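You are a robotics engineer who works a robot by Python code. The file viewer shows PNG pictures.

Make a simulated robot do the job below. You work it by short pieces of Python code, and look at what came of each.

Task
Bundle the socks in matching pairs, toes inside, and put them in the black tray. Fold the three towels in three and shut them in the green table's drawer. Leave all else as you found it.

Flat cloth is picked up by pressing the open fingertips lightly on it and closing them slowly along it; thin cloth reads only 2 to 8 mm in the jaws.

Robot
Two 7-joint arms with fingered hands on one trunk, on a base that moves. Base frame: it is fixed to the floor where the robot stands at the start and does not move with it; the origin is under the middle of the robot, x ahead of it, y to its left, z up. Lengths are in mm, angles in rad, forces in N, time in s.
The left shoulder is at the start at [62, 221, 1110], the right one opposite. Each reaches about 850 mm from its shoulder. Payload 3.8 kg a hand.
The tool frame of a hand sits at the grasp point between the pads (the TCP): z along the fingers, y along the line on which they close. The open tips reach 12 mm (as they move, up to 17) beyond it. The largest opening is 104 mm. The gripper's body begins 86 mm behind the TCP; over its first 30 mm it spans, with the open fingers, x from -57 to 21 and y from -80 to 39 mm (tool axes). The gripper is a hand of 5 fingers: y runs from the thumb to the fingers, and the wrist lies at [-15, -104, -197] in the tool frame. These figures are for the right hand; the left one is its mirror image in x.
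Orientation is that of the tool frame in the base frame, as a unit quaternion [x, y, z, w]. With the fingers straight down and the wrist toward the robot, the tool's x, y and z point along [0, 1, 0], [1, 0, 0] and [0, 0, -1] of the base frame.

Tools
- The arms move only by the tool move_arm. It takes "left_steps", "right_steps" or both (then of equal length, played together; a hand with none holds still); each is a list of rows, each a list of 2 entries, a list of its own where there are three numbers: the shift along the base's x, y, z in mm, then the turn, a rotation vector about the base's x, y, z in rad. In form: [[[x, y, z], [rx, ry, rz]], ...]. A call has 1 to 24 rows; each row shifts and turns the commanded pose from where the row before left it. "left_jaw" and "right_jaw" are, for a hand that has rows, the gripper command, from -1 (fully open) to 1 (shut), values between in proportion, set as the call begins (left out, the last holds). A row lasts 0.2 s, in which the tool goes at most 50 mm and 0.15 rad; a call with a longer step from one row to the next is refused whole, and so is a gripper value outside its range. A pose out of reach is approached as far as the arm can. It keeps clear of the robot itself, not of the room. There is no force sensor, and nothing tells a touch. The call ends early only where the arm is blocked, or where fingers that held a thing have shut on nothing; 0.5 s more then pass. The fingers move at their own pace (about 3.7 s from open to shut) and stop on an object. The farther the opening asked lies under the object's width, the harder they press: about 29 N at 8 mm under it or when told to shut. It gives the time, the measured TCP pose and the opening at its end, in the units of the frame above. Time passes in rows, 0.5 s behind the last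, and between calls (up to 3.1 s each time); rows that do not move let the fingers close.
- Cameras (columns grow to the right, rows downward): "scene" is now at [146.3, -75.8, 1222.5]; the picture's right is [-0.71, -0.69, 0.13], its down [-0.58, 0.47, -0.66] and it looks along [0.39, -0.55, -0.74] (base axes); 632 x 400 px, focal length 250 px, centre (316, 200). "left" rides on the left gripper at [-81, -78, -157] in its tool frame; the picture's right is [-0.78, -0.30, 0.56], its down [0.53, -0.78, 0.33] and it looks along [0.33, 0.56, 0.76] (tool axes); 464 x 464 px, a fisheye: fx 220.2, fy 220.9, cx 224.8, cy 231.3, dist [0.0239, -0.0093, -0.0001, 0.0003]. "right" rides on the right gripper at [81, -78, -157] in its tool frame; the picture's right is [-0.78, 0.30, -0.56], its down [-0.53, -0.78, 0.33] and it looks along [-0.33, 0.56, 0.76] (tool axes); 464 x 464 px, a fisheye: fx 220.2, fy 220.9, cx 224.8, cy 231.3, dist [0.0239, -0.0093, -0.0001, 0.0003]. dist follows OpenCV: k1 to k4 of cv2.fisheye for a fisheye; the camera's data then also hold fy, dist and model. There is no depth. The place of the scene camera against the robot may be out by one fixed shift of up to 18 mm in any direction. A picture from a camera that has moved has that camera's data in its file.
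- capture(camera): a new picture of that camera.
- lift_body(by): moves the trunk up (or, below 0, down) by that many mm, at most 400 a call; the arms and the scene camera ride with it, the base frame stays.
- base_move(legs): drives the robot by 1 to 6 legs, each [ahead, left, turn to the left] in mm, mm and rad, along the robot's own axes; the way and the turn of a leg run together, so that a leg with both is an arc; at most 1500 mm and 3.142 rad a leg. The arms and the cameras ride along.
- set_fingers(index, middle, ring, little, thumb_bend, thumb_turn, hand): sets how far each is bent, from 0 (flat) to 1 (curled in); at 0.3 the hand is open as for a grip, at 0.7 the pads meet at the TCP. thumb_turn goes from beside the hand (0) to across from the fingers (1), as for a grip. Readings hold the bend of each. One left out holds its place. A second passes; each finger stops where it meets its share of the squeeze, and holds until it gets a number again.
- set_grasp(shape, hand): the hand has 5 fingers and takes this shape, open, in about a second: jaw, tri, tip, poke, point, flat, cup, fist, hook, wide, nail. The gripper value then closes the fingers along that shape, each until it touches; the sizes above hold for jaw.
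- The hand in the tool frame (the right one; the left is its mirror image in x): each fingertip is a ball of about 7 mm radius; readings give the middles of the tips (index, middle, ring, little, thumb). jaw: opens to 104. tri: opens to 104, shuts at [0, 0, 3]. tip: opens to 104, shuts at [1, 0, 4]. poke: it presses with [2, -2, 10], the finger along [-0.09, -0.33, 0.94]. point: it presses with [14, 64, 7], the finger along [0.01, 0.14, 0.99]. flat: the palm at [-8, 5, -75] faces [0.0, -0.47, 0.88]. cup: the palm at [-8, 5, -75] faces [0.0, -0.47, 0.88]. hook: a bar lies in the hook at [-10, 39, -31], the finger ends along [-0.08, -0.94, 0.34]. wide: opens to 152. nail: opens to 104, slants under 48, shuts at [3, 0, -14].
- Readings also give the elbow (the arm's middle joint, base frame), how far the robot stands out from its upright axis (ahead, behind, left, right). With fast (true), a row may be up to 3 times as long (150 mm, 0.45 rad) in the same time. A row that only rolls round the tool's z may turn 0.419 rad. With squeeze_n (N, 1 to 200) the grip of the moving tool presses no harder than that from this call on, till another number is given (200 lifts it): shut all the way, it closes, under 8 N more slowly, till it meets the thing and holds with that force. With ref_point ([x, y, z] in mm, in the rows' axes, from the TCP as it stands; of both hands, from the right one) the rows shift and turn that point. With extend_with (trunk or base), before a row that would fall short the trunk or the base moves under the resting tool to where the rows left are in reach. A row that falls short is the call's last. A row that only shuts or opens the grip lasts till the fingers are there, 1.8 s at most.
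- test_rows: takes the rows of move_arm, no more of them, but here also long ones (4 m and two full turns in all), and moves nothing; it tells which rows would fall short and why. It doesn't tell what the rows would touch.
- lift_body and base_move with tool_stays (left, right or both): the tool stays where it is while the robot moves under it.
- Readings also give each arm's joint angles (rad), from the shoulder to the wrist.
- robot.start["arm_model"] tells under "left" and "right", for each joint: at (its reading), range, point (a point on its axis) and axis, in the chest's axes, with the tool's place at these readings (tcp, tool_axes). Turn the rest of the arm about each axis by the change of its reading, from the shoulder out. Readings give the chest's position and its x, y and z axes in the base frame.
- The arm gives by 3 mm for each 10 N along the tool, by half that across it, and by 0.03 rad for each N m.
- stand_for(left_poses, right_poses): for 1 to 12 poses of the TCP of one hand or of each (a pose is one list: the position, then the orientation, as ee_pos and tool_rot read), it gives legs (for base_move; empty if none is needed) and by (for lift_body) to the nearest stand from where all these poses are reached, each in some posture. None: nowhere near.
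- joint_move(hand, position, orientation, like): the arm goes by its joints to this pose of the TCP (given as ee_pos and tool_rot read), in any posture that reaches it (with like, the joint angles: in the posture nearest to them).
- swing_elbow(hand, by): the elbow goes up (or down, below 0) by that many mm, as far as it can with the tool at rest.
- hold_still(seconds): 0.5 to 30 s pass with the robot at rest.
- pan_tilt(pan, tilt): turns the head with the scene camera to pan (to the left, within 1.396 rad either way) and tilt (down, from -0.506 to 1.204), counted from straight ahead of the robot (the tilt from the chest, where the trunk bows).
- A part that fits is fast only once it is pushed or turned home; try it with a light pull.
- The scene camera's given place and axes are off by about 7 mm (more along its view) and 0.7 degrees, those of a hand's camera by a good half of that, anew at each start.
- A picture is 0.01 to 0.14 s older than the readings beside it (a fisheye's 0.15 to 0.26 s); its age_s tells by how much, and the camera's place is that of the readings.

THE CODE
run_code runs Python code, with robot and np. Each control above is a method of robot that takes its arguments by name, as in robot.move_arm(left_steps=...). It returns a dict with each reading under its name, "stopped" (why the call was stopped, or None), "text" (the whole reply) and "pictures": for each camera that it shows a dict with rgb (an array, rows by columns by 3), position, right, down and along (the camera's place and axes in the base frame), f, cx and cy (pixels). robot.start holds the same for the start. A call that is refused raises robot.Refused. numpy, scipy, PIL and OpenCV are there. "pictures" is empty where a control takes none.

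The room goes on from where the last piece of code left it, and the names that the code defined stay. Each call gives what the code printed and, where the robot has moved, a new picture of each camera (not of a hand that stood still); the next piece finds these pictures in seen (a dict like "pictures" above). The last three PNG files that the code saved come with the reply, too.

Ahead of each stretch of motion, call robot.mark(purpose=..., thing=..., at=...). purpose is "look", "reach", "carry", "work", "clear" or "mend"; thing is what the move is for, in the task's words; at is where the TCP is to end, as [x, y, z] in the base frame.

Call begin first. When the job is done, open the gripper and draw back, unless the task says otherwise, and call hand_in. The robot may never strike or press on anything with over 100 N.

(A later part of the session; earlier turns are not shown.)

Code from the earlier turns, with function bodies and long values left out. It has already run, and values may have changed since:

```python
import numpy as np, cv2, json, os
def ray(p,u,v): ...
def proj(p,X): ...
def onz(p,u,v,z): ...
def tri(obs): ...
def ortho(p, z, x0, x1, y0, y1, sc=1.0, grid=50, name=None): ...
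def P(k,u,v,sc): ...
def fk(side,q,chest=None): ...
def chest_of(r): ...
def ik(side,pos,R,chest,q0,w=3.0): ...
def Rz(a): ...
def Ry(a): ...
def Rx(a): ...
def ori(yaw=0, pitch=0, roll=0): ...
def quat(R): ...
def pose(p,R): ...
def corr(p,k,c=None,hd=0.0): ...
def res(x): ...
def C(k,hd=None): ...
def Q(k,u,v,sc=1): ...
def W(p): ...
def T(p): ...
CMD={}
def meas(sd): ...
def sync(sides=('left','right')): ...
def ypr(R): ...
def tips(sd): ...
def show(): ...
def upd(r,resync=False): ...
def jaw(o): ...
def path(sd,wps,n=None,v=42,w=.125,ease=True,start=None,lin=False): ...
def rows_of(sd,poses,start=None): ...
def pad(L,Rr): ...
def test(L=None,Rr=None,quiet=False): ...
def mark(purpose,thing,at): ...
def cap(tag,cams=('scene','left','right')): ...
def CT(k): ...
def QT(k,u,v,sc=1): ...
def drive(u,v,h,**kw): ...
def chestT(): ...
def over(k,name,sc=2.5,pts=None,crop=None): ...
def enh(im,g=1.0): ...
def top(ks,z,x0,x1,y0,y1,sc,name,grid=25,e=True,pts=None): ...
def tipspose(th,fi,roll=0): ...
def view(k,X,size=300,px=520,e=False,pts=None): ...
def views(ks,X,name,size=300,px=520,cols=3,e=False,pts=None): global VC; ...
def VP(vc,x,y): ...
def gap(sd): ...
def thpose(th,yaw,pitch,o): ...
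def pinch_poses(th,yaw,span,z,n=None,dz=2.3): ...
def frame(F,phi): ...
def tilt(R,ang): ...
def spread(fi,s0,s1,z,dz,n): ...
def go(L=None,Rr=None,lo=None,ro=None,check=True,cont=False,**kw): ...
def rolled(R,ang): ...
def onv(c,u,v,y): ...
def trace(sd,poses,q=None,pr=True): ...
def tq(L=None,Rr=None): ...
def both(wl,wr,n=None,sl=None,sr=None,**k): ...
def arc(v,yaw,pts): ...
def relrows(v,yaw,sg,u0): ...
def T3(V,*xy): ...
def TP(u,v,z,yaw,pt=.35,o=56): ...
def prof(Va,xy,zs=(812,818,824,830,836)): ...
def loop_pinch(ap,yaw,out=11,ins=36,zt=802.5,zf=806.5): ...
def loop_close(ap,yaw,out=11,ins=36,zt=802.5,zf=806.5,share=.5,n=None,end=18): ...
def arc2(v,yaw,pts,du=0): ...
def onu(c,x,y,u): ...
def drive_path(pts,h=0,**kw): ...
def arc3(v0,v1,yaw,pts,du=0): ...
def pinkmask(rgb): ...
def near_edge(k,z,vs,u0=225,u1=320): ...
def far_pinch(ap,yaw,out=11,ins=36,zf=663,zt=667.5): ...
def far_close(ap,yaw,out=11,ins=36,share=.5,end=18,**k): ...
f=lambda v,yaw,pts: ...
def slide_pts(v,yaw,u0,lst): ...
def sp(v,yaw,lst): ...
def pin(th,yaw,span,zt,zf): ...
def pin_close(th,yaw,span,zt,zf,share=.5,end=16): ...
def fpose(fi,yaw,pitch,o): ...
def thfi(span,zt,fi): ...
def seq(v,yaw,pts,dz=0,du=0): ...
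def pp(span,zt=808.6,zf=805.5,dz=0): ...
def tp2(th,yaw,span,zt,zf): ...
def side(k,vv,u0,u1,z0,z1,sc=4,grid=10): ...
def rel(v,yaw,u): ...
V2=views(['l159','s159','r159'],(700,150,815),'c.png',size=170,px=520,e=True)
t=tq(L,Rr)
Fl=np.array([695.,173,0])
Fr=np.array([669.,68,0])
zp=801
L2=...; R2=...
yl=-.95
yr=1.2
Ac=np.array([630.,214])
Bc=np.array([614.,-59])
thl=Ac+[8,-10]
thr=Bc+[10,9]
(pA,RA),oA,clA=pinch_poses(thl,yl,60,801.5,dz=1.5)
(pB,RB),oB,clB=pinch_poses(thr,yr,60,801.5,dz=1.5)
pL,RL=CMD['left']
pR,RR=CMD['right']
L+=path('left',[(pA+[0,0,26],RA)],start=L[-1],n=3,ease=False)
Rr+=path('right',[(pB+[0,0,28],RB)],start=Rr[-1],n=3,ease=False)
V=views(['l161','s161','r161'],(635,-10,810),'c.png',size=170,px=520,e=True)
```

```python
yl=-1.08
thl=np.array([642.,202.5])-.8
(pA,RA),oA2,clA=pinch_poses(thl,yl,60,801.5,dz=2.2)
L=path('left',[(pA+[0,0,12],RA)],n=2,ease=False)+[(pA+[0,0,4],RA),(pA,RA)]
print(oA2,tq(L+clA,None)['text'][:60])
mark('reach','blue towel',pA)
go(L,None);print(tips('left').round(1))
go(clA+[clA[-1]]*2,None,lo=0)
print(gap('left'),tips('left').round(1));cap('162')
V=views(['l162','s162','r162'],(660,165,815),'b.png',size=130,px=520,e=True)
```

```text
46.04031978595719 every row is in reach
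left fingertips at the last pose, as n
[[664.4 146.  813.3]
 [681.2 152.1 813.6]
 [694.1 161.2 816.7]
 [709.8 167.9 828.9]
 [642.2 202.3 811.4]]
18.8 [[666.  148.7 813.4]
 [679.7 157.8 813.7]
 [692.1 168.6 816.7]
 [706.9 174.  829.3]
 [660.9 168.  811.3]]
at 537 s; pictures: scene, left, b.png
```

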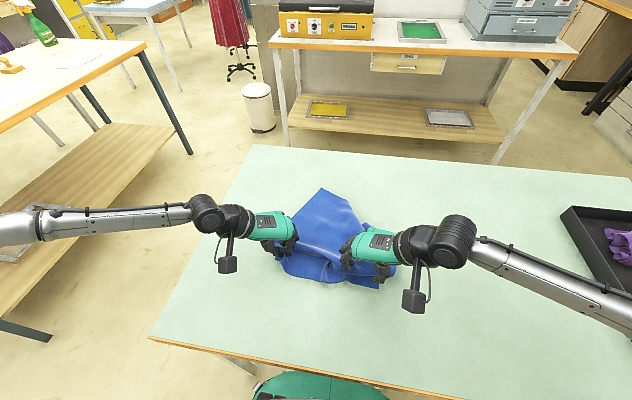

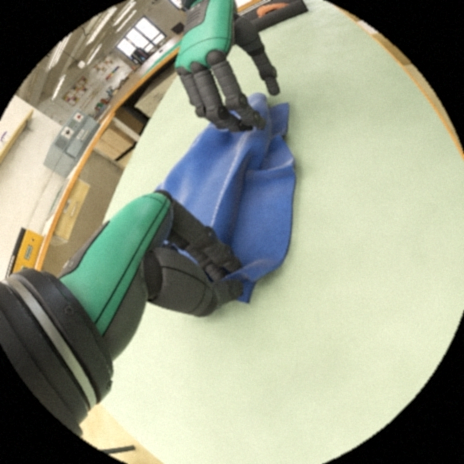

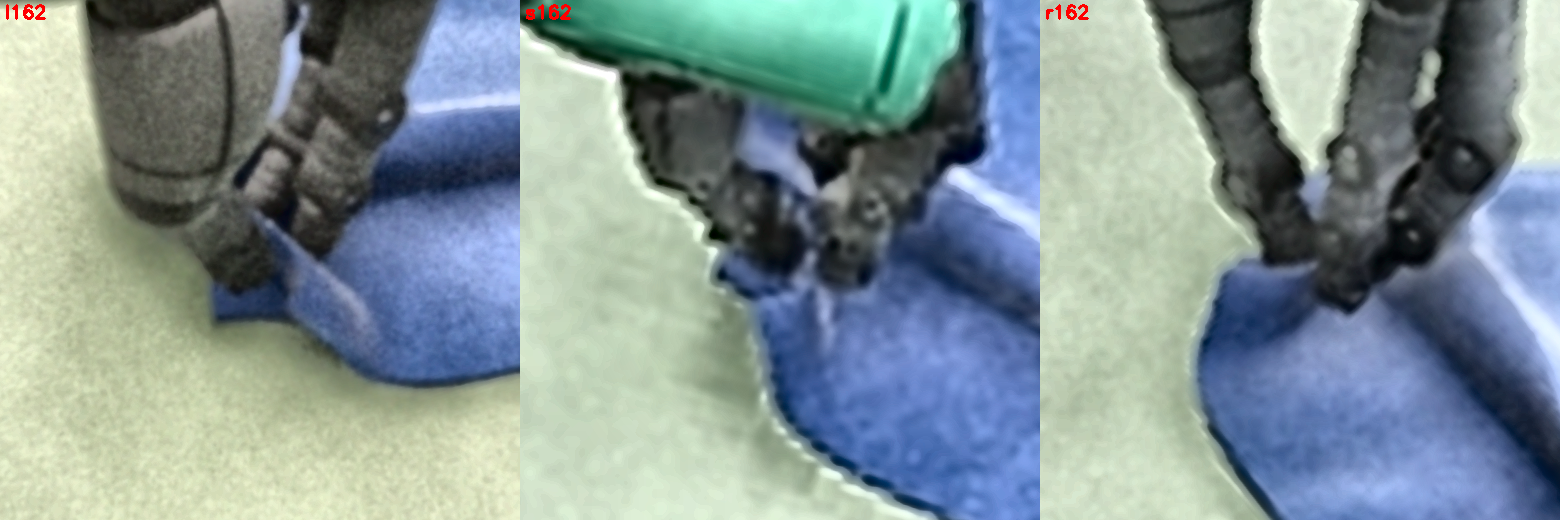

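```python
pL,RL=CMD['left'];pR,RR=CMD['right']
wl=[(pL+[0,0,18],RL),((680,150,930),ori(-.85,.1,0)),((690,115,1040),ori(-.55,.18,0)),((695,100,1140),ori(-.3,.25,0))]
wr=[(pR+[-2,-14,22],RR),((625,-110,905),ori(.8,.05,0)),((625,-170,930),ori(.4,.08,0))]
L,Rr=both(wl,wr,v=32)
print(len(L),tq(L,Rr)['text'][:300])
mark('work','blue towel',wl[-1][0])
go(L,Rr,ro=40)
show();print(gap('left'))
```

```text
12 every row is in reach
left fingertips at the last pose, as now bent (base frame): [[704.0, 23.0, 1138.0], [711.0, 39.0, 1138.0], [712.0, 56.0, 1141.0], [718.0, 70.0, 1153.0], [692.0, 36.0, 1134.0]]
right fingertips at the last pose, as now bent (base frame): [[632.0, -216.0, 929.0], [637.0, -232.0, 
t 539.7 stopped None robot(T) [272.  10.] 0.008 chest [257.8, -16.2, 1252.2] out [460.0, 380.0, 520.0, 580.0]
left [ 696.    99.9 1140.7] ypr [-0.301  0.251  0.002] err [ 1.  -0.1  0.7] open 0.0 bend [0.68, 0.7, 0.72, 0.72, 0.69, 1.0] tipz [1130.5 1130.1 1133.3 1146.  1127.9] q [1.429, 1.023, -1.173, 2.424, 0.895, -1.36, 1.082] elb [ 471.  467. 1228.]
right [ 624.8 -170.1  930.6] ypr [0.395 0.085 0.003] err [-0.2 -0.1  0.6] open 39.1 bend [0.54, 0.54, 0.55, 0.55, 0.55, 1.0] tipz [922.4 921.6 925.9 938.5 918.7] q [0.438, 1.426, -0.916, 2.487, 0.489, -0.852, 0.941] elb [ 342. -496. 1197.]
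15.6
at 540 s; pictures: scene, right, left
```

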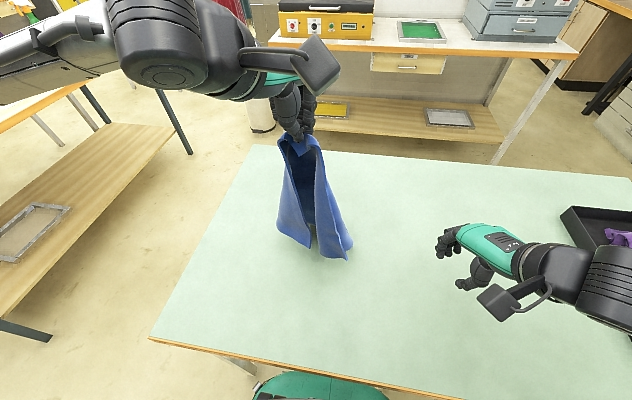

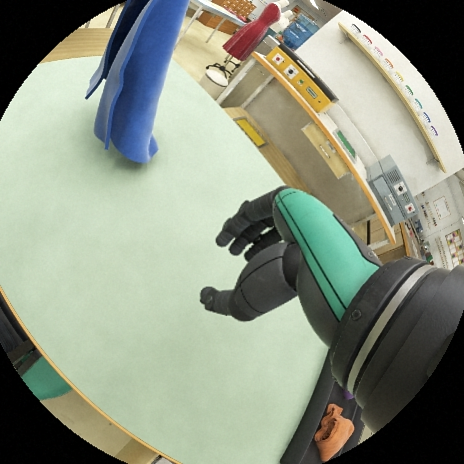

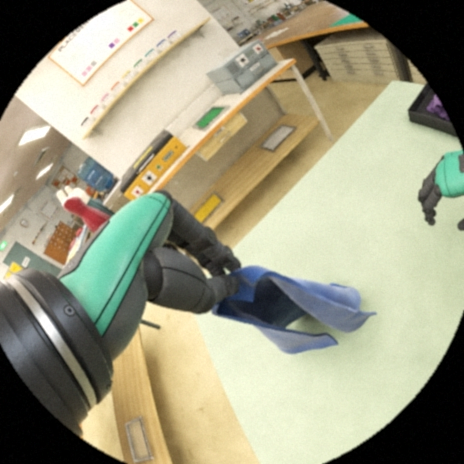

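```python
cap('163')
V=views(['s163','l163','r163'],(680,70,950),'a.png',size=420,px=520,e=True)
V2=views(['s163','l163','r163'],(650,40,880),'b.png',size=200,px=520,e=True)
```

```text
at 545 s; pictures: a.png, b.png
```

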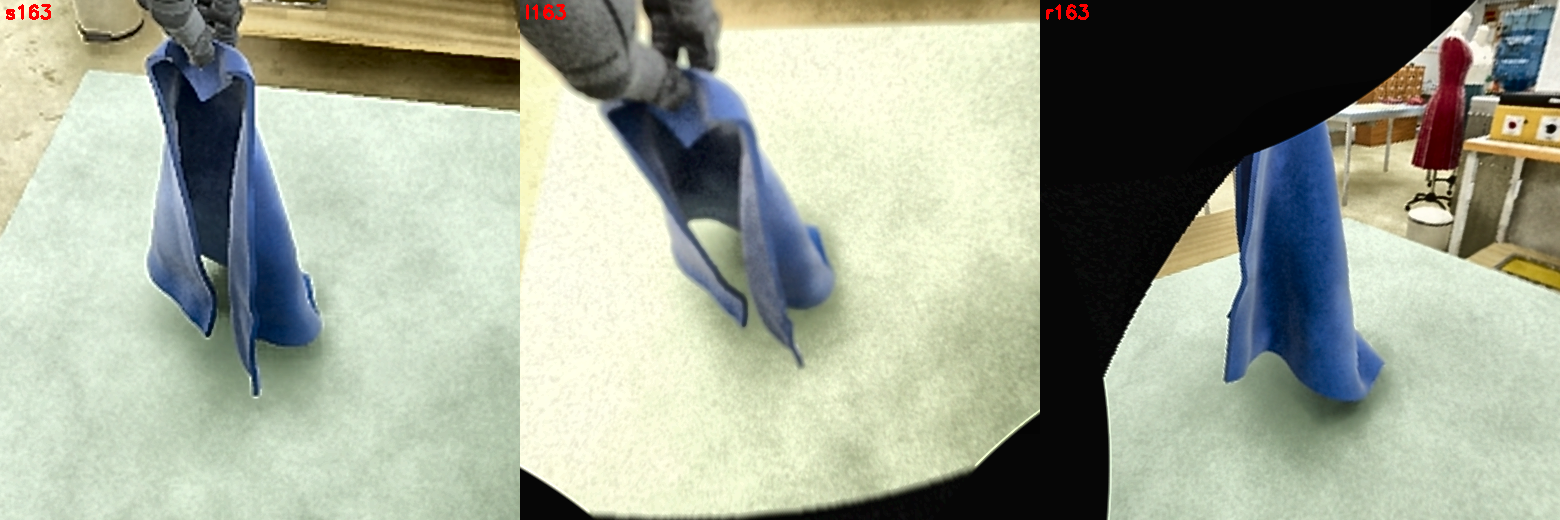

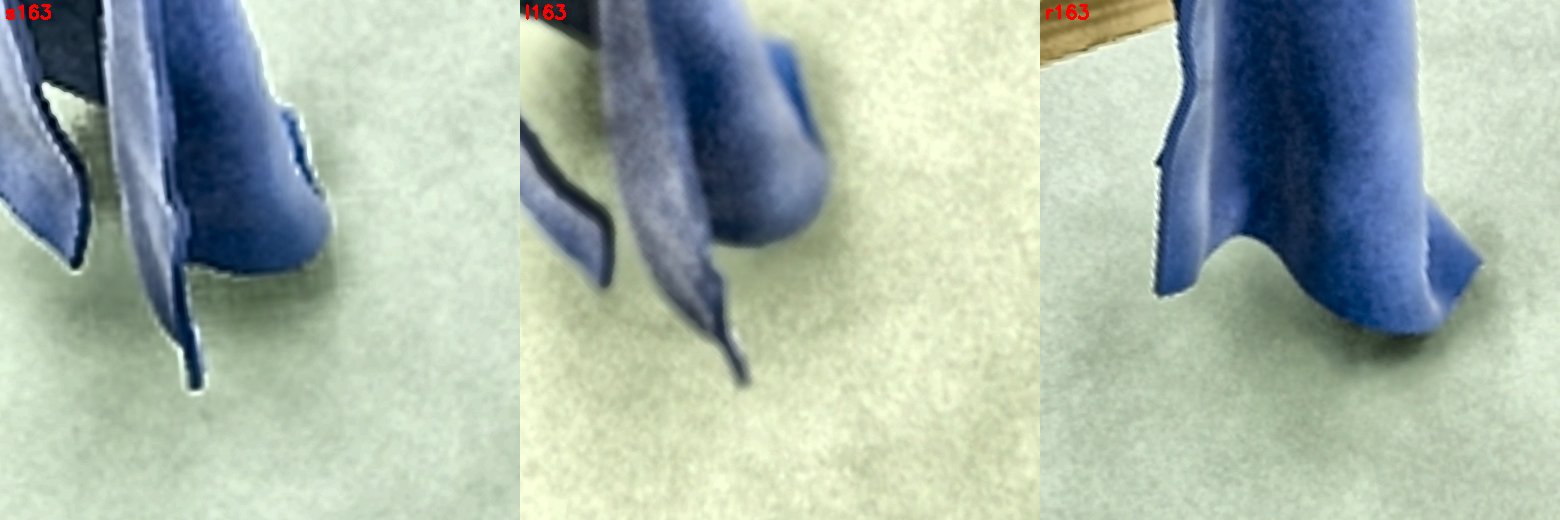

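```python
Bt=T3(V2,(196,388),(742,383),(1158,294));print('B',Bt)
print('D',T3(V2,(77,267),(605,288)))
print('C',T3(V2,(292,110),(785,42),(1480,265)))
def epi(V,a,curve):
    best=None
    pts=np.array(curve,float);t=np.linspace(0,len(pts)-1,200)
    for x,y in zip(np.interp(t,range(len(pts)),pts[:,0]),np.interp(t,range(len(pts)),pts[:,1])):
        X,e=T3(V,a,(x,y))
        if best is None or e[0]<best[1]: best=(X,e[0])
    return best
hem_s=[(196,388),(190,345),(180,290),(178,220),(170,150),(165,80),(160,0)]
for a in [(1160,250),(1160,200),(1165,150),(1185,100),(1188,60),(1180,5)]: print('hem',epi(V2,a,hem_s))
low_s=[(196,388),(182,345),(160,320),(135,260),(120,200),(110,120),(105,50)]
for a in [(1192,286),(1205,255),(1245,235)]: print('low',epi(V2,a,low_s))
print(CT('s163')['position'],CT('r163')['position'],CT('l163')['position'])
```

```text
B (array([598.9,  57.8, 878.9]), [4.1, 5.3, 1.6])
D (array([635.8, 106. , 893.3]), [1.3, 1.3])
C (array([766.9,  33.6, 813.9]), [2.5, 1.7, 2.6])
hem (array([603.4,  62.3, 896.1]), 0.0)
hem (array([607. ,  63.8, 915.9]), 0.1)
hem (array([612.2,  65. , 933.8]), 0.1)
hem (array([622.3,  65.5, 948.7]), 0.1)
hem (array([625.5,  66. , 961.9]), 0.0)
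hem (array([624.8,  66.1, 980.5]), 0.1)
low (array([617.2,  67.4, 865.6]), 0.0)
low (array([631.5,  78.7, 866.3]), 0.1)
low (array([659.7,  90.3, 853.9]), 0.1)
[ 389.24308411   25.7141296  1345.38768011] [ 507.51978358 -131.94793286 1083.11686876] [ 567.63602184   57.01977711 1271.57915752]
at 545 s; pictures: none, as the robot has not moved
```

```python
def sideR(yaw,rho): return ori(yaw,0,rho)
Rg=sideR(-.15,.85);print(Rg.round(2))
for yL in (.3,.4,.5):
  for pL_ in ((720,110,1152),(750,110,1152),(740,130,1152)):
    wl=[(pL_,ori(yL,.25,0))]
    rel=Rz(yL+.3)@np.array([-97,-42,-261.]);Bn=np.array(pL_)+rel
    pg=Bn+[8,24,13]
    wr=[(pg-85*Rg[:,2],Rg)]
    L,Rr=both(wl,wr,v=30,w=.1)
    t=tq(L,Rr+path('right',[(pg,Rg)],start=Rr[-1]));bad={k:v[:150] for k,v in t.items() if 'short' in k or 'block' in k}
    print(yL,pL_,Bn.round(0),len(L),bad)
```

```text
[[ 0.1   0.99  0.11]
 [ 0.65 -0.15  0.74]
 [ 0.75  0.   -0.66]]
0.3 (720, 110, 1152) [664.  21. 891.] 12 {}
0.3 (750, 110, 1152) [694.  21. 891.] 12 {}
0.3 (740, 130, 1152) [684.  41. 891.] 12 {}
0.4 (720, 110, 1152) [673.  15. 891.] 12 {}
0.4 (750, 110, 1152) [703.  15. 891.] 12 {}
0.4 (740, 130, 1152) [693.  35. 891.] 12 {}
0.5 (720, 110, 1152) [683.  11. 891.] 12 {}
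0.5 (750, 110, 1152) [713.  11. 891.] 12 {}
0.5 (740, 130, 1152) [703.  31. 891.] 12 {}
at 548 s; pictures: scene
```

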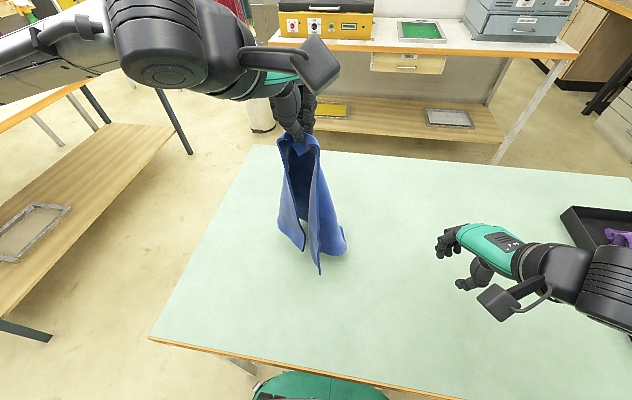

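```python
yL=.4;pL_=np.array((740,130,1152.));Bn=pL_+Rz(yL+.3)@np.array([-97,-42,-261.]);pg=Bn+[8,24,13]
wl=[(pL_,ori(yL,.25,0))];wr=[(pg-95*Rg[:,2],Rg)]
L,Rr=both(wl,wr,v=30,w=.1)
mark('reach','blue towel',pg)
go(L,Rr,ro=40)
show();print(gap('left'))
```

```text
t 551.1 stopped None robot(T) [272.  10.] 0.008 chest [257.6, -16.1, 1252.3] out [500.0, 380.0, 450.0, 510.0]
left [ 741.1  129.8 1152.8] ypr [ 0.405  0.251 -0.003] err [ 1.1 -0.2  0.8] open 0.0 bend [0.7, 0.7, 0.72, 0.72, 0.69, 1.0] tipz [1142.2 1141.9 1144.2 1158.  1140.5] q [1.578, 0.712, -1.316, 2.182, 0.754, -1.932, 1.599] elb [ 536.  401. 1248.]
right [689.5 -11.4 966.7] ypr [-0.151 -0.002  0.855] err [-0.7 -0.2  0. ] open 39.1 bend [0.54, 0.54, 0.55, 0.55, 0.55, 1.0] tipz [962.1 948.8 939.3 935.2 958. ] q [0.323, 0.878, -0.796, 2.271, 0.328, -0.784, 1.649] elb [ 375. -422. 1061.]
14.8
at 551 s; pictures: scene, right, left
```

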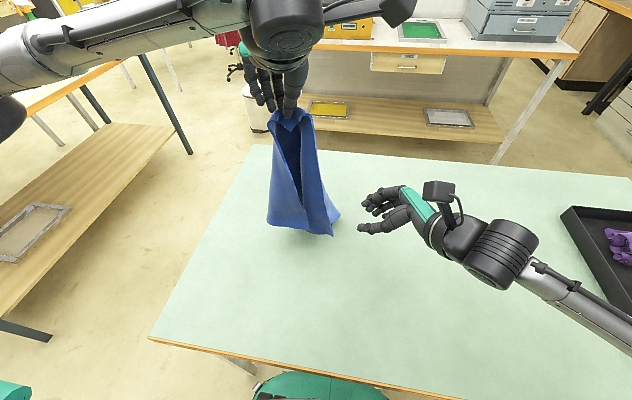

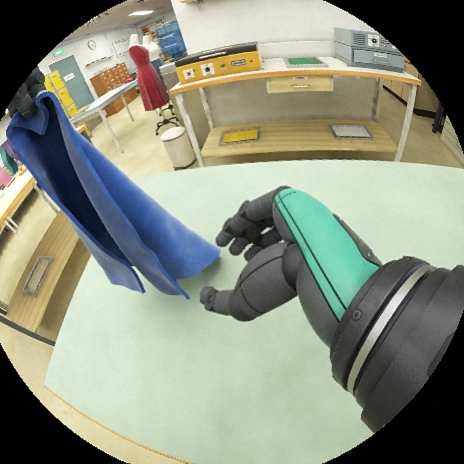

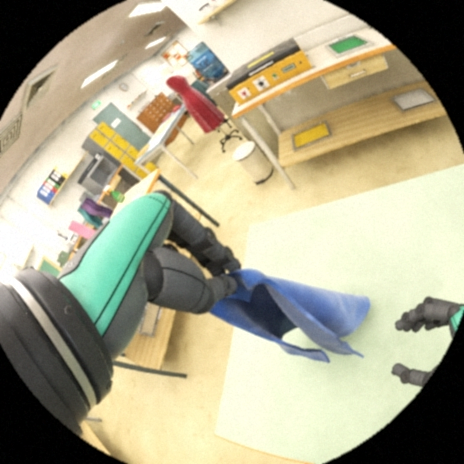

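```python
cap('164')
V=views(['s164','l164','r164'],(720,70,950),'a.png',size=420,px=520,e=True)
V2=views(['s164','l164','r164'],Bn+[5,15,10],'b.png',size=200,px=520,e=True)
```

```text
at 555 s; pictures: a.png, b.png
```

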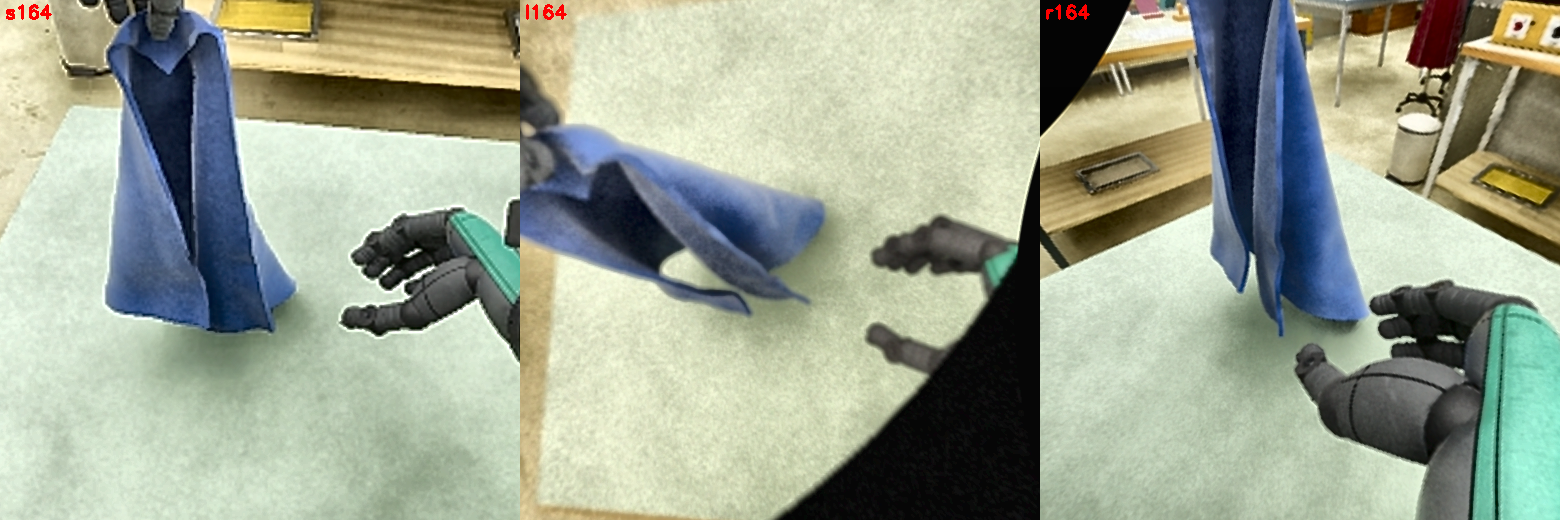

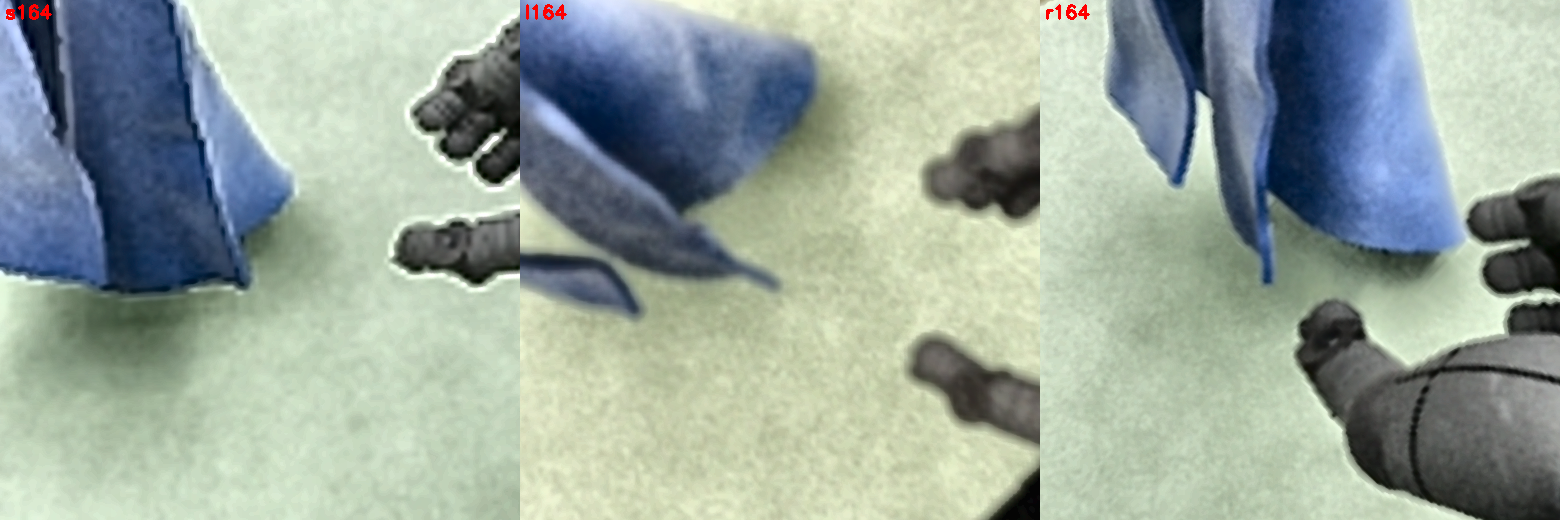

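```python
print('B',T3(V2,(247,288),(778,288),(1268,282)))
print('D',T3(V2,(107,288),(638,315),(1178,185)))
hem_r=[(1268,282),(1266,235),(1264,195),(1272,150),(1272,110),(1268,70),(1272,5)]
for a in [(238,255),(225,215),(210,170),(195,120),(184,60)]: print('hem',epi(V2,a,hem_r))
low_r=[(1268,282),(1258,255),(1240,232),(1222,200),(1212,150),(1205,90)]
for a in [(215,283),(180,290),(150,293),(112,293)]: print('low',epi(V2,a,low_r))
low_l=[(778,288),(745,276),(690,277),(640,265),(590,245),(540,215)]
for a in [(215,283),(180,290),(150,293),(112,293)]: print('low',epi(V2,a,low_l))
print(tips('right').round(1))
print(T3(V2,(410,245),(930,357),(1335,320)))
```

```text
B (array([686.2,  52.9, 896. ]), [1.9, 1.8, 2.0])
D (array([677.7, 105.1, 907.5]), [1.8, 1.6, 2.7])
hem (array([688. ,  57.6, 917.2]), 0.0)
hem (array([692.1,  62.4, 935.8]), 0.1)
hem (array([700.7,  68.4, 950.9]), 0.0)
hem (array([704.1,  73.2, 973.8]), 0.0)
hem (array([709.6,  76.6, 996.6]), 0.8)
low (array([689. ,  66.8, 896. ]), 0.0)
low (array([696. ,  81.9, 878.8]), 0.0)
low (array([700.8,  95.3, 867.8]), 0.0)
low (array([708. , 113. , 854.8]), 0.1)
low (array([692.1,  67.3, 891.4]), 0.0)
low (array([692.3,  81.2, 884.5]), 0.1)
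low (array([693.5,  93.7, 879. ]), 0.0)
low (array([697.6, 110.2, 870.9]), 0.0)
[[717.4  -8.7 969.1]
 [715.7 -19.1 955.8]
 [714.7 -33.1 946.3]
 [712.2 -53.2 942.2]
 [662.5  -5.3 965. ]]
(array([663.4,  -2.9, 966. ]), [1.0, 1.0, 1.8])
at 555 s; pictures: none, as the robot has not moved
```

```python
Rg=sideR(-.25,.85);pg=np.array([696.,76,913])
Rr=path('right',[(pg-50*Rg[:,2],Rg),(pg,Rg)],v=22)
print(len(Rr),tq(None,Rr)['text'][:60])
mark('reach','blue towel',pg)
go(None,Rr,ro=30)
cap('165')
V2=views(['s165','l165','r165'],pg,'b.png',size=150,px=520,e=True)
```

```text
7 every row is in reach
right fingertips at the last pose, as
at 557 s; pictures: scene, right, b.png
```

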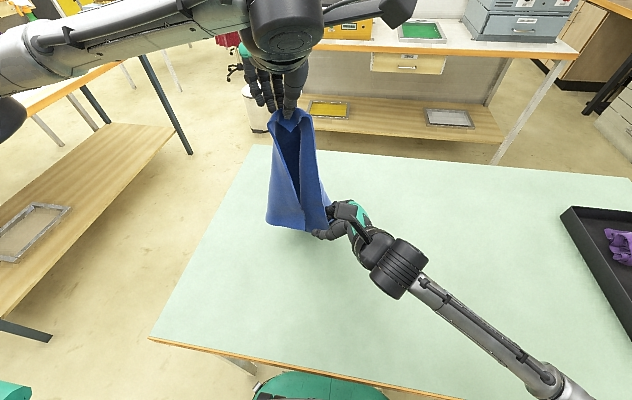

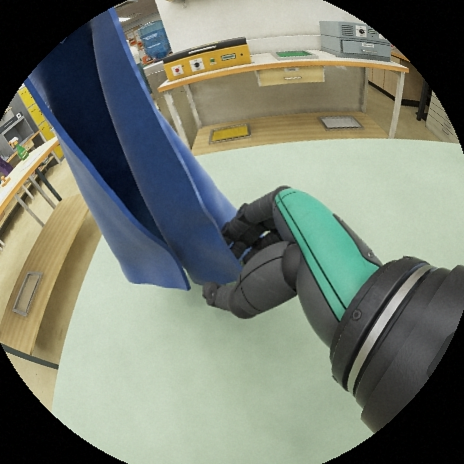

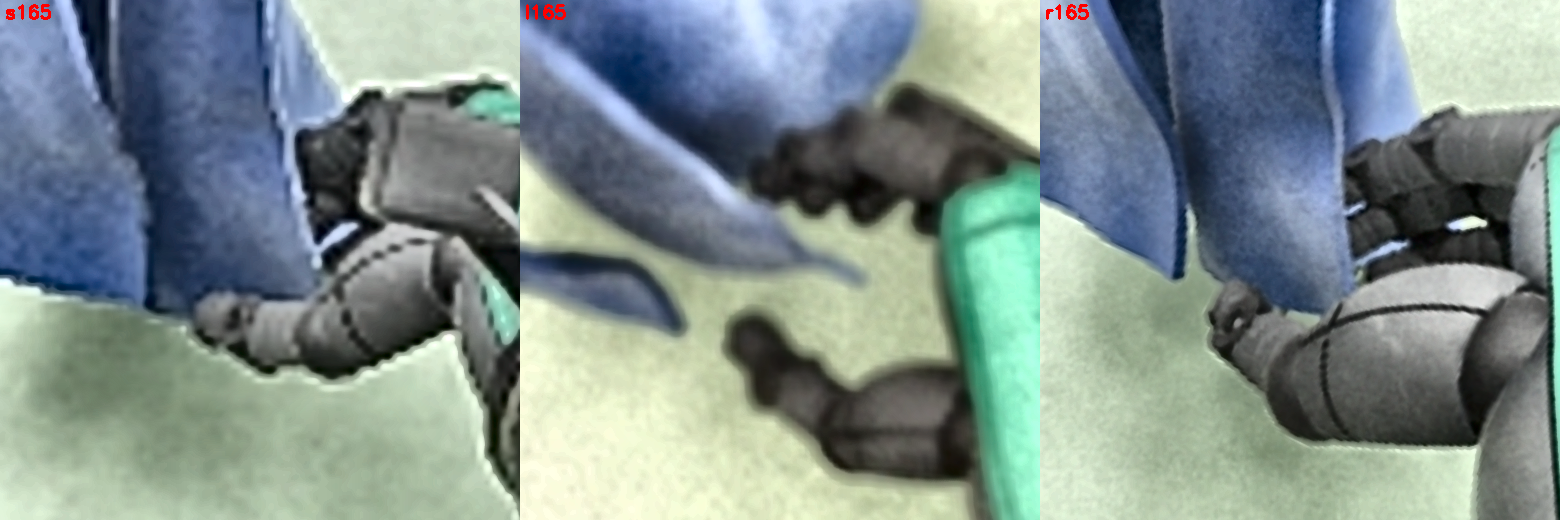

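```python
go(None,[(pg,Rg)],ro=0)
print(gap('right'),tips('right').round(1));cap('166')
V2=views(['s166','l166','r166'],pg,'b.png',size=150,px=520,e=True)
pl0=CMD['left'][0]
wl=[((715,128,1135),ori(.1,.2,0)),((685,128,1118),ori(-.3,.15,0)),((668,128,1108),ori(-.55,.12,0))]
wr=[((688,5,945),ori(-.18,0,.7)),((675,-75,1020),ori(0,.05,.35)),((668,-104,1105),ori(.15,.1,0))]
L,Rr=both(wl,wr,v=30,w=.11)
print(len(L),[round(float(np.linalg.norm(a[0]-b[0]))) for a,b in zip(L,Rr)],tq(L,Rr)['text'][:400])
```

```text
13.7 [[700.3  82.6 915.8]
 [698.6  74.2 904.3]
 [691.1  59.4 893. ]
 [688.   39.4 889.4]
 [686.4  82.3 911.2]]
12 [245, 239, 233, 229, 227, 227, 228, 227, 228, 229, 231, 232] every row is in reach
left fingertips at the last pose, as now bent (base frame): [[677.0, 54.0, 1105.0], [690.0, 66.0, 1104.0], [694.0, 84.0, 1108.0], [705.0, 95.0, 1121.0], [673.0, 71.0, 1104.0]]
right fingertips at the last pose, as now bent (base frame): [[657.0, -163.0, 1102.0], [659.0, -177.0, 1101.0], [655.0, -196.0, 1106.0], [657.0, -212.0, 1119.0], [644.0, -169.0, 1101.0]]
at 559 s; pictures: scene, right, b.png
```

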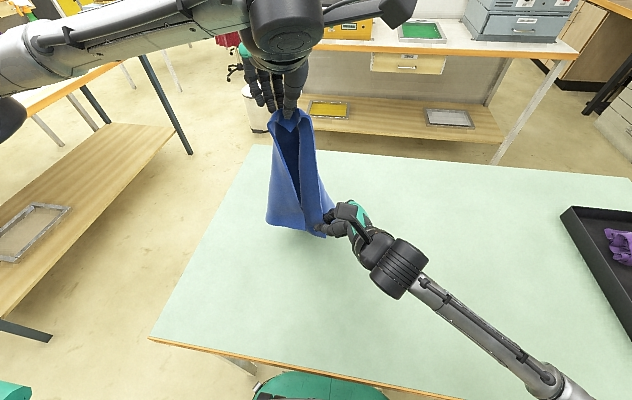

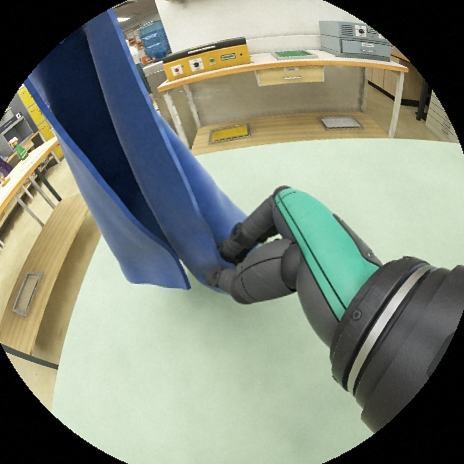

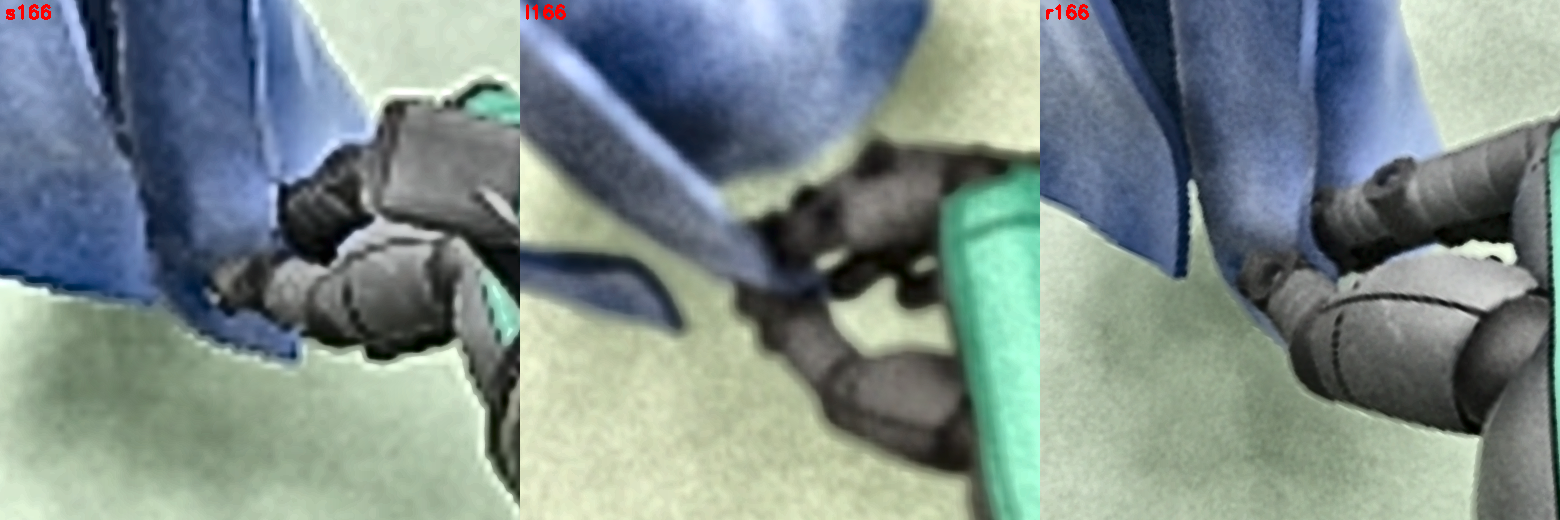

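```python
mark('work','blue towel',wr[-1][0])
go(L,Rr)
show();print(gap('left'),gap('right'))
```

```text
t 562.1 stopped None robot(T) [272.  10.] 0.008 chest [258.0, -15.7, 1251.8] out [440.0, 380.0, 550.0, 500.0]
left [ 669.   128.1 1108.5] ypr [-0.549  0.122 -0.002] err [1.  0.1 0.5] open 0.0 bend [0.69, 0.7, 0.72, 0.72, 0.69, 1.0] tipz [1097.2 1097.7 1100.  1113.7 1097.2] q [1.422, 1.225, -1.211, 2.424, 1.182, -1.122, 0.716] elb [ 421.  497. 1236.]
right [ 667.4 -103.3 1105.3] ypr [ 0.151  0.102 -0.003] err [-0.6  0.7  0.3] open 0.0 bend [0.7, 0.7, 0.72, 0.72, 0.7, 1.0] tipz [1094.9 1093.8 1098.3 1111.3 1093.4] q [0.974, 0.881, -0.78, 2.471, 0.799, -1.723, 1.04] elb [ 473. -422. 1145.]
15.3 13.7
at 562 s; pictures: scene, right, left
```

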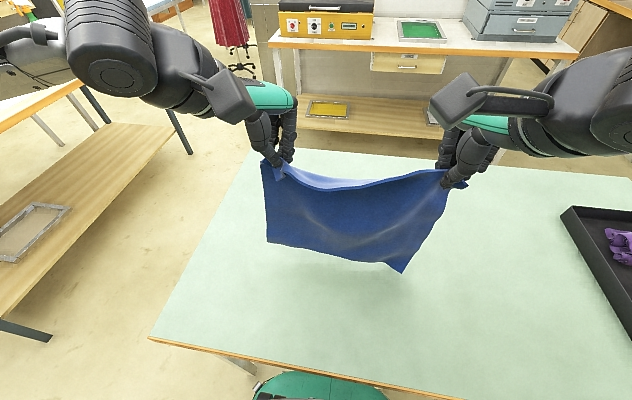

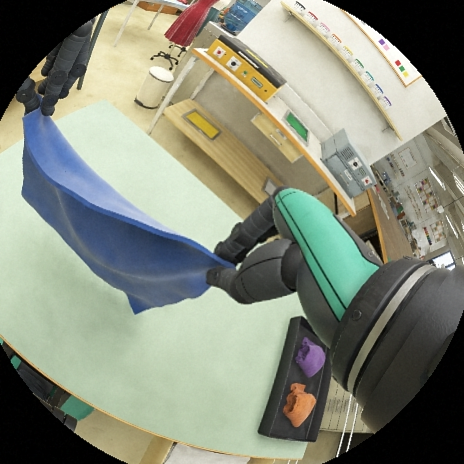

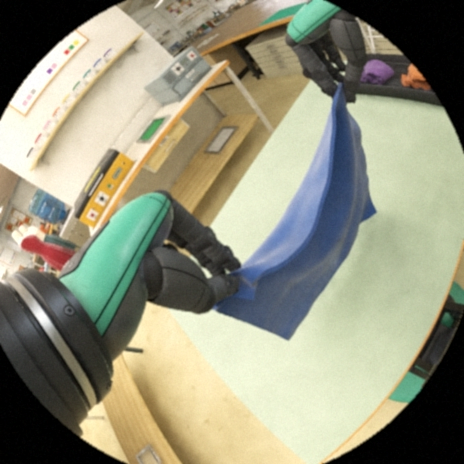

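```python
cap('167')
V=views(['s167','l167','r167'],(668,12,965),'a.png',size=480,px=520,e=True)
```

```text
at 564 s; pictures: a.png
```

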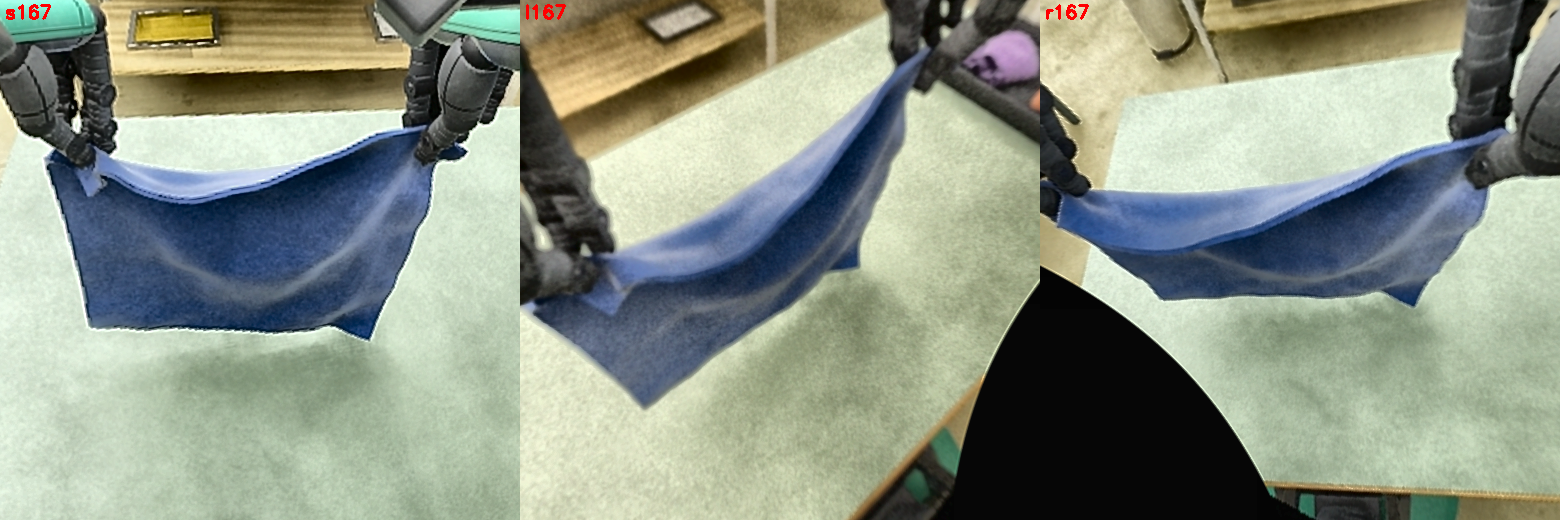

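```python
bl=T3(V,(90,327),(645,407),(1163,298));br=T3(V,(371,338),(858,267),(1414,305));print(bl,br,np.linalg.norm(bl[0]-br[0]))
hem_r=[(1062,226),(1100,240),(1150,250),(1200,248),(1260,228),(1320,200),(1380,170),(1440,148),(1505,132)]
hem_l=[(625,295),(680,285),(735,255),(790,200),(840,150),(890,85),(922,52)]
P=[epi(V,a,hem_l)[0] for a in [(106,178),(140,195),(180,203),(230,197),(280,180),(330,155),(380,136),(420,128)]]
print(np.array(P),np.linalg.norm(np.diff(P,axis=0),axis=1).sum())
low_l=[(645,407),(700,360),(760,325),(810,290),(828,272),(858,267)]
Q=[epi(V,a,low_l)[0] for a in [(90,327),(150,329),(210,332),(270,332),(330,326),(371,338)]]
print(np.array(Q),np.linalg.norm(np.diff(Q,axis=0),axis=1).sum())
```

```text
(array([655.6, 188.8, 885.5]), [5.6, 2.7, 4.8]) (array([ 648.9, -107.9,  833.5]), [3.8, 1.9, 2.4]) 301.2968303849213
[[ 630.2  112.6 1111.6]
 [ 638.1   96.4 1086.5]
 [ 643.5   70.8 1071.2]
 [ 650.5   34.6 1068.5]
 [ 651.6   -1.9 1082.7]
 [ 650.4  -35.3 1106. ]
 [ 657.1  -69.2 1115.5]
 [ 663.7  -98.1 1115.7]] 243.583359033908
[[ 6.657e+02  1.943e+02  8.579e+02]
 [ 6.813e+02  1.384e+02  8.194e+02]
 [ 6.770e+02  6.980e+01  8.130e+02]
 [ 6.676e+02  1.000e-01  8.243e+02]
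 [ 6.671e+02 -6.800e+01  8.336e+02]
 [ 6.507e+02 -1.114e+02  8.275e+02]] 325.4383620136399
at 564 s; pictures: none, as the robot has not moved
```

```python
cap('168')
Va=views(['s168','l168','r168'],(660,180,865),'a.png',size=200,px=520,e=True)
Vb=views(['s168','l168','r168'],(655,-105,840),'b.png',size=200,px=520,e=True)
Vc=views(['s168','l168','r168'],(660,125,1090),'c.png',size=130,px=520,e=True)
```

```text
at 564 s; pictures: a.png, b.png, c.png
```

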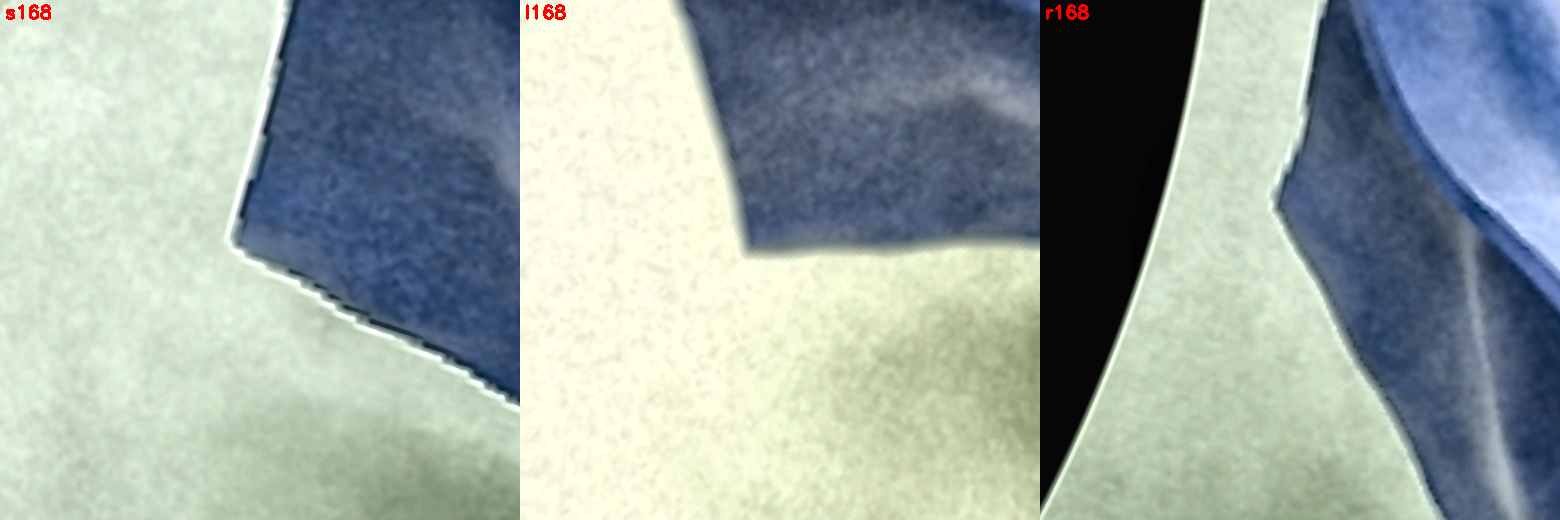

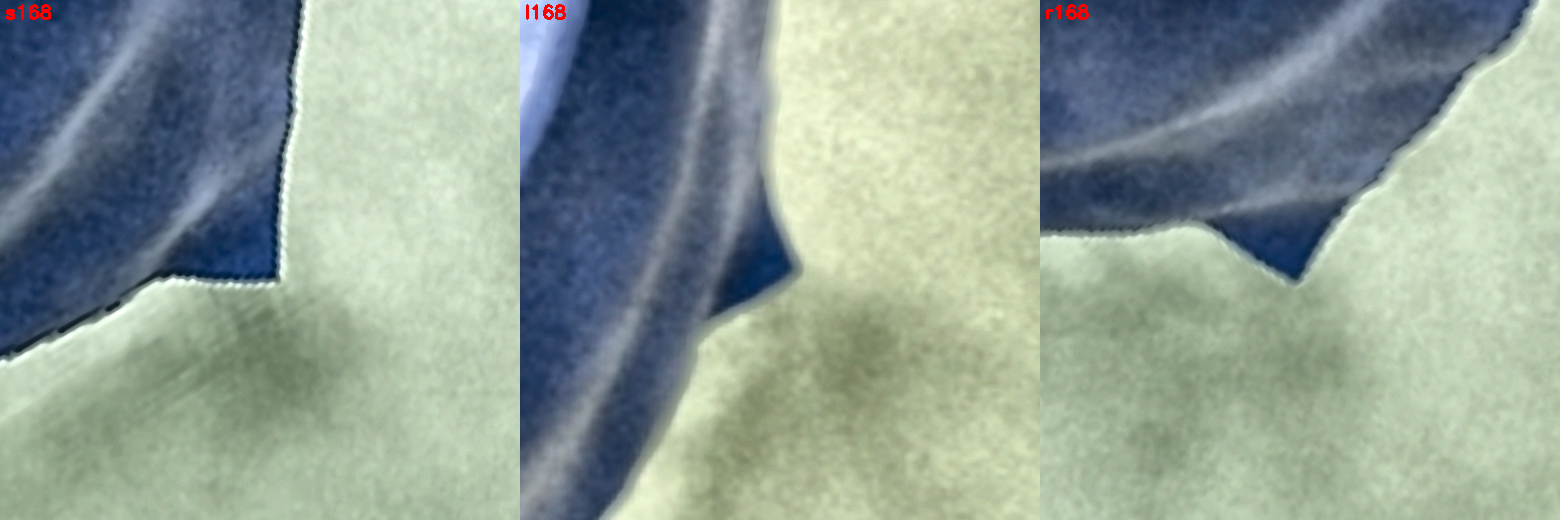

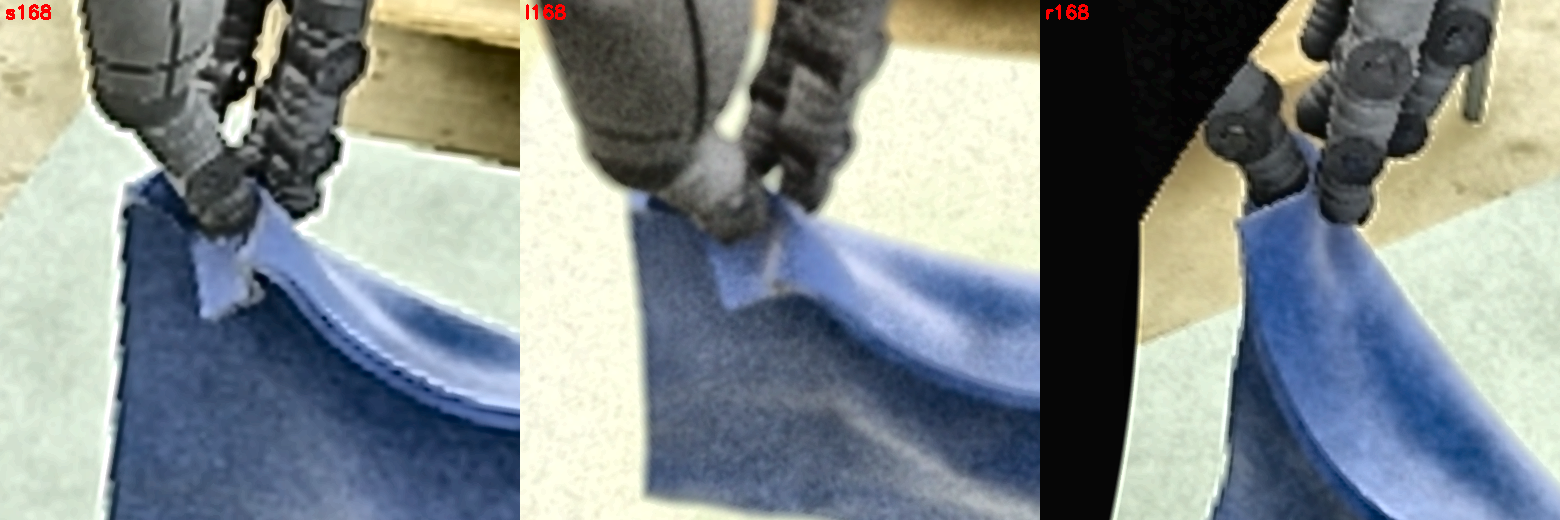

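```python
bl=T3(Va,(234,243),(747,252),(1277,208));br=T3(Vb,(277,281),(802,270),(1298,284));print(bl,br,np.linalg.norm(bl[0]-br[0]))
print(T3(Va,(234,243),(1277,208)),T3(Va,(747,252),(1277,208)),T3(Va,(234,243),(747,252)))
print('kink',T3(Vb,(155,278),(708,320),(1200,222)))
print('left top',T3(Vc,(128,195),(632,200)),'tip',T3(Vc,(203,317),(727,309)))
```

```text
(array([655.4, 189. , 884.4]), [4.8, 2.5, 3.7]) (array([ 645.8, -106.4,  836.5]), [1.4, 0.2, 1.4]) 299.4123076962602
(array([653.6, 188.5, 885.7]), [4.1, 4.1]) (array([654.1, 186. , 896.3]), [0.3, 0.3]) (array([665.5, 194.4, 858.5]), [0.2, 0.2])
kink (array([666.2, -66.7, 842.4]), [2.4, 1.9, 1.5])
left top (array([ 675. ,  167.3, 1087.6]), [0.3, 0.3]) tip (array([ 655.8,  138.9, 1069.4]), [0.2, 0.2])
at 564 s; pictures: none, as the robot has not moved
```

```python
vl,vr=131,-110;dzl=-28
pts=[(670,1090),(680,1069),(722,1058),(764,1030),(806,993)]
wl=[((u,vl,z+dzl),ori(-.5,.1,0)) for u,z in pts];wr=[((u,vr,z),ori(.15,.08,0)) for u,z in pts]
L,Rr=both(wl,wr,v=20)
print(len(L),[round(float(np.linalg.norm(a[0]-b[0]))) for a,b in zip(L,Rr)],tq(L,Rr)['text'][:100])
mark('work','blue towel',wr[-1][0])
go(L,Rr)
show();print(gap('left'),gap('right'));cap('169')
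top(['s169','l169','r169'],804,640,860,-190,210,1.3,'a.png',grid=20)
V=views(['s169','l169','r169'],(770,10,870),'b.png',size=450,px=520,e=True)
```

```text
13 [237, 240, 241, 242, 243, 243, 242, 242, 242, 242, 242, 243, 243] every row is in reach
left fingertips at the last pose, as now bent (base frame): [[816.0, 43.0, 961
t 567.2 stopped None robot(T) [272.  10.] 0.008 chest [257.8, -15.8, 1252.3] out [580.0, 380.0, 510.0, 480.0]
left [807.2 131.  966. ] ypr [-0.503  0.099 -0.   ] err [1.2 0.  1. ] open 0.0 bend [0.69, 0.7, 0.72, 0.72, 0.69, 1.0] tipz [954.6 955.1 957.5 971.2 954.9] q [1.248, 0.916, -1.408, 1.848, 0.942, -0.838, 0.571] elb [ 485.  445. 1182.]
right [ 805.9 -109.5  992.9] ypr [ 0.149  0.085 -0.002] err [-0.1  0.5 -0.1] open 0.0 bend [0.7, 0.7, 0.72, 0.72, 0.7, 1.0] tipz [982.5 981.4 985.9 998.8 981.2] q [0.902, 0.747, -0.941, 1.934, 0.592, -1.312, 0.82] elb [ 485. -391. 1112.]
15.3 13.7
at 568 s; pictures: scene, right, left, a.png, b.png
```

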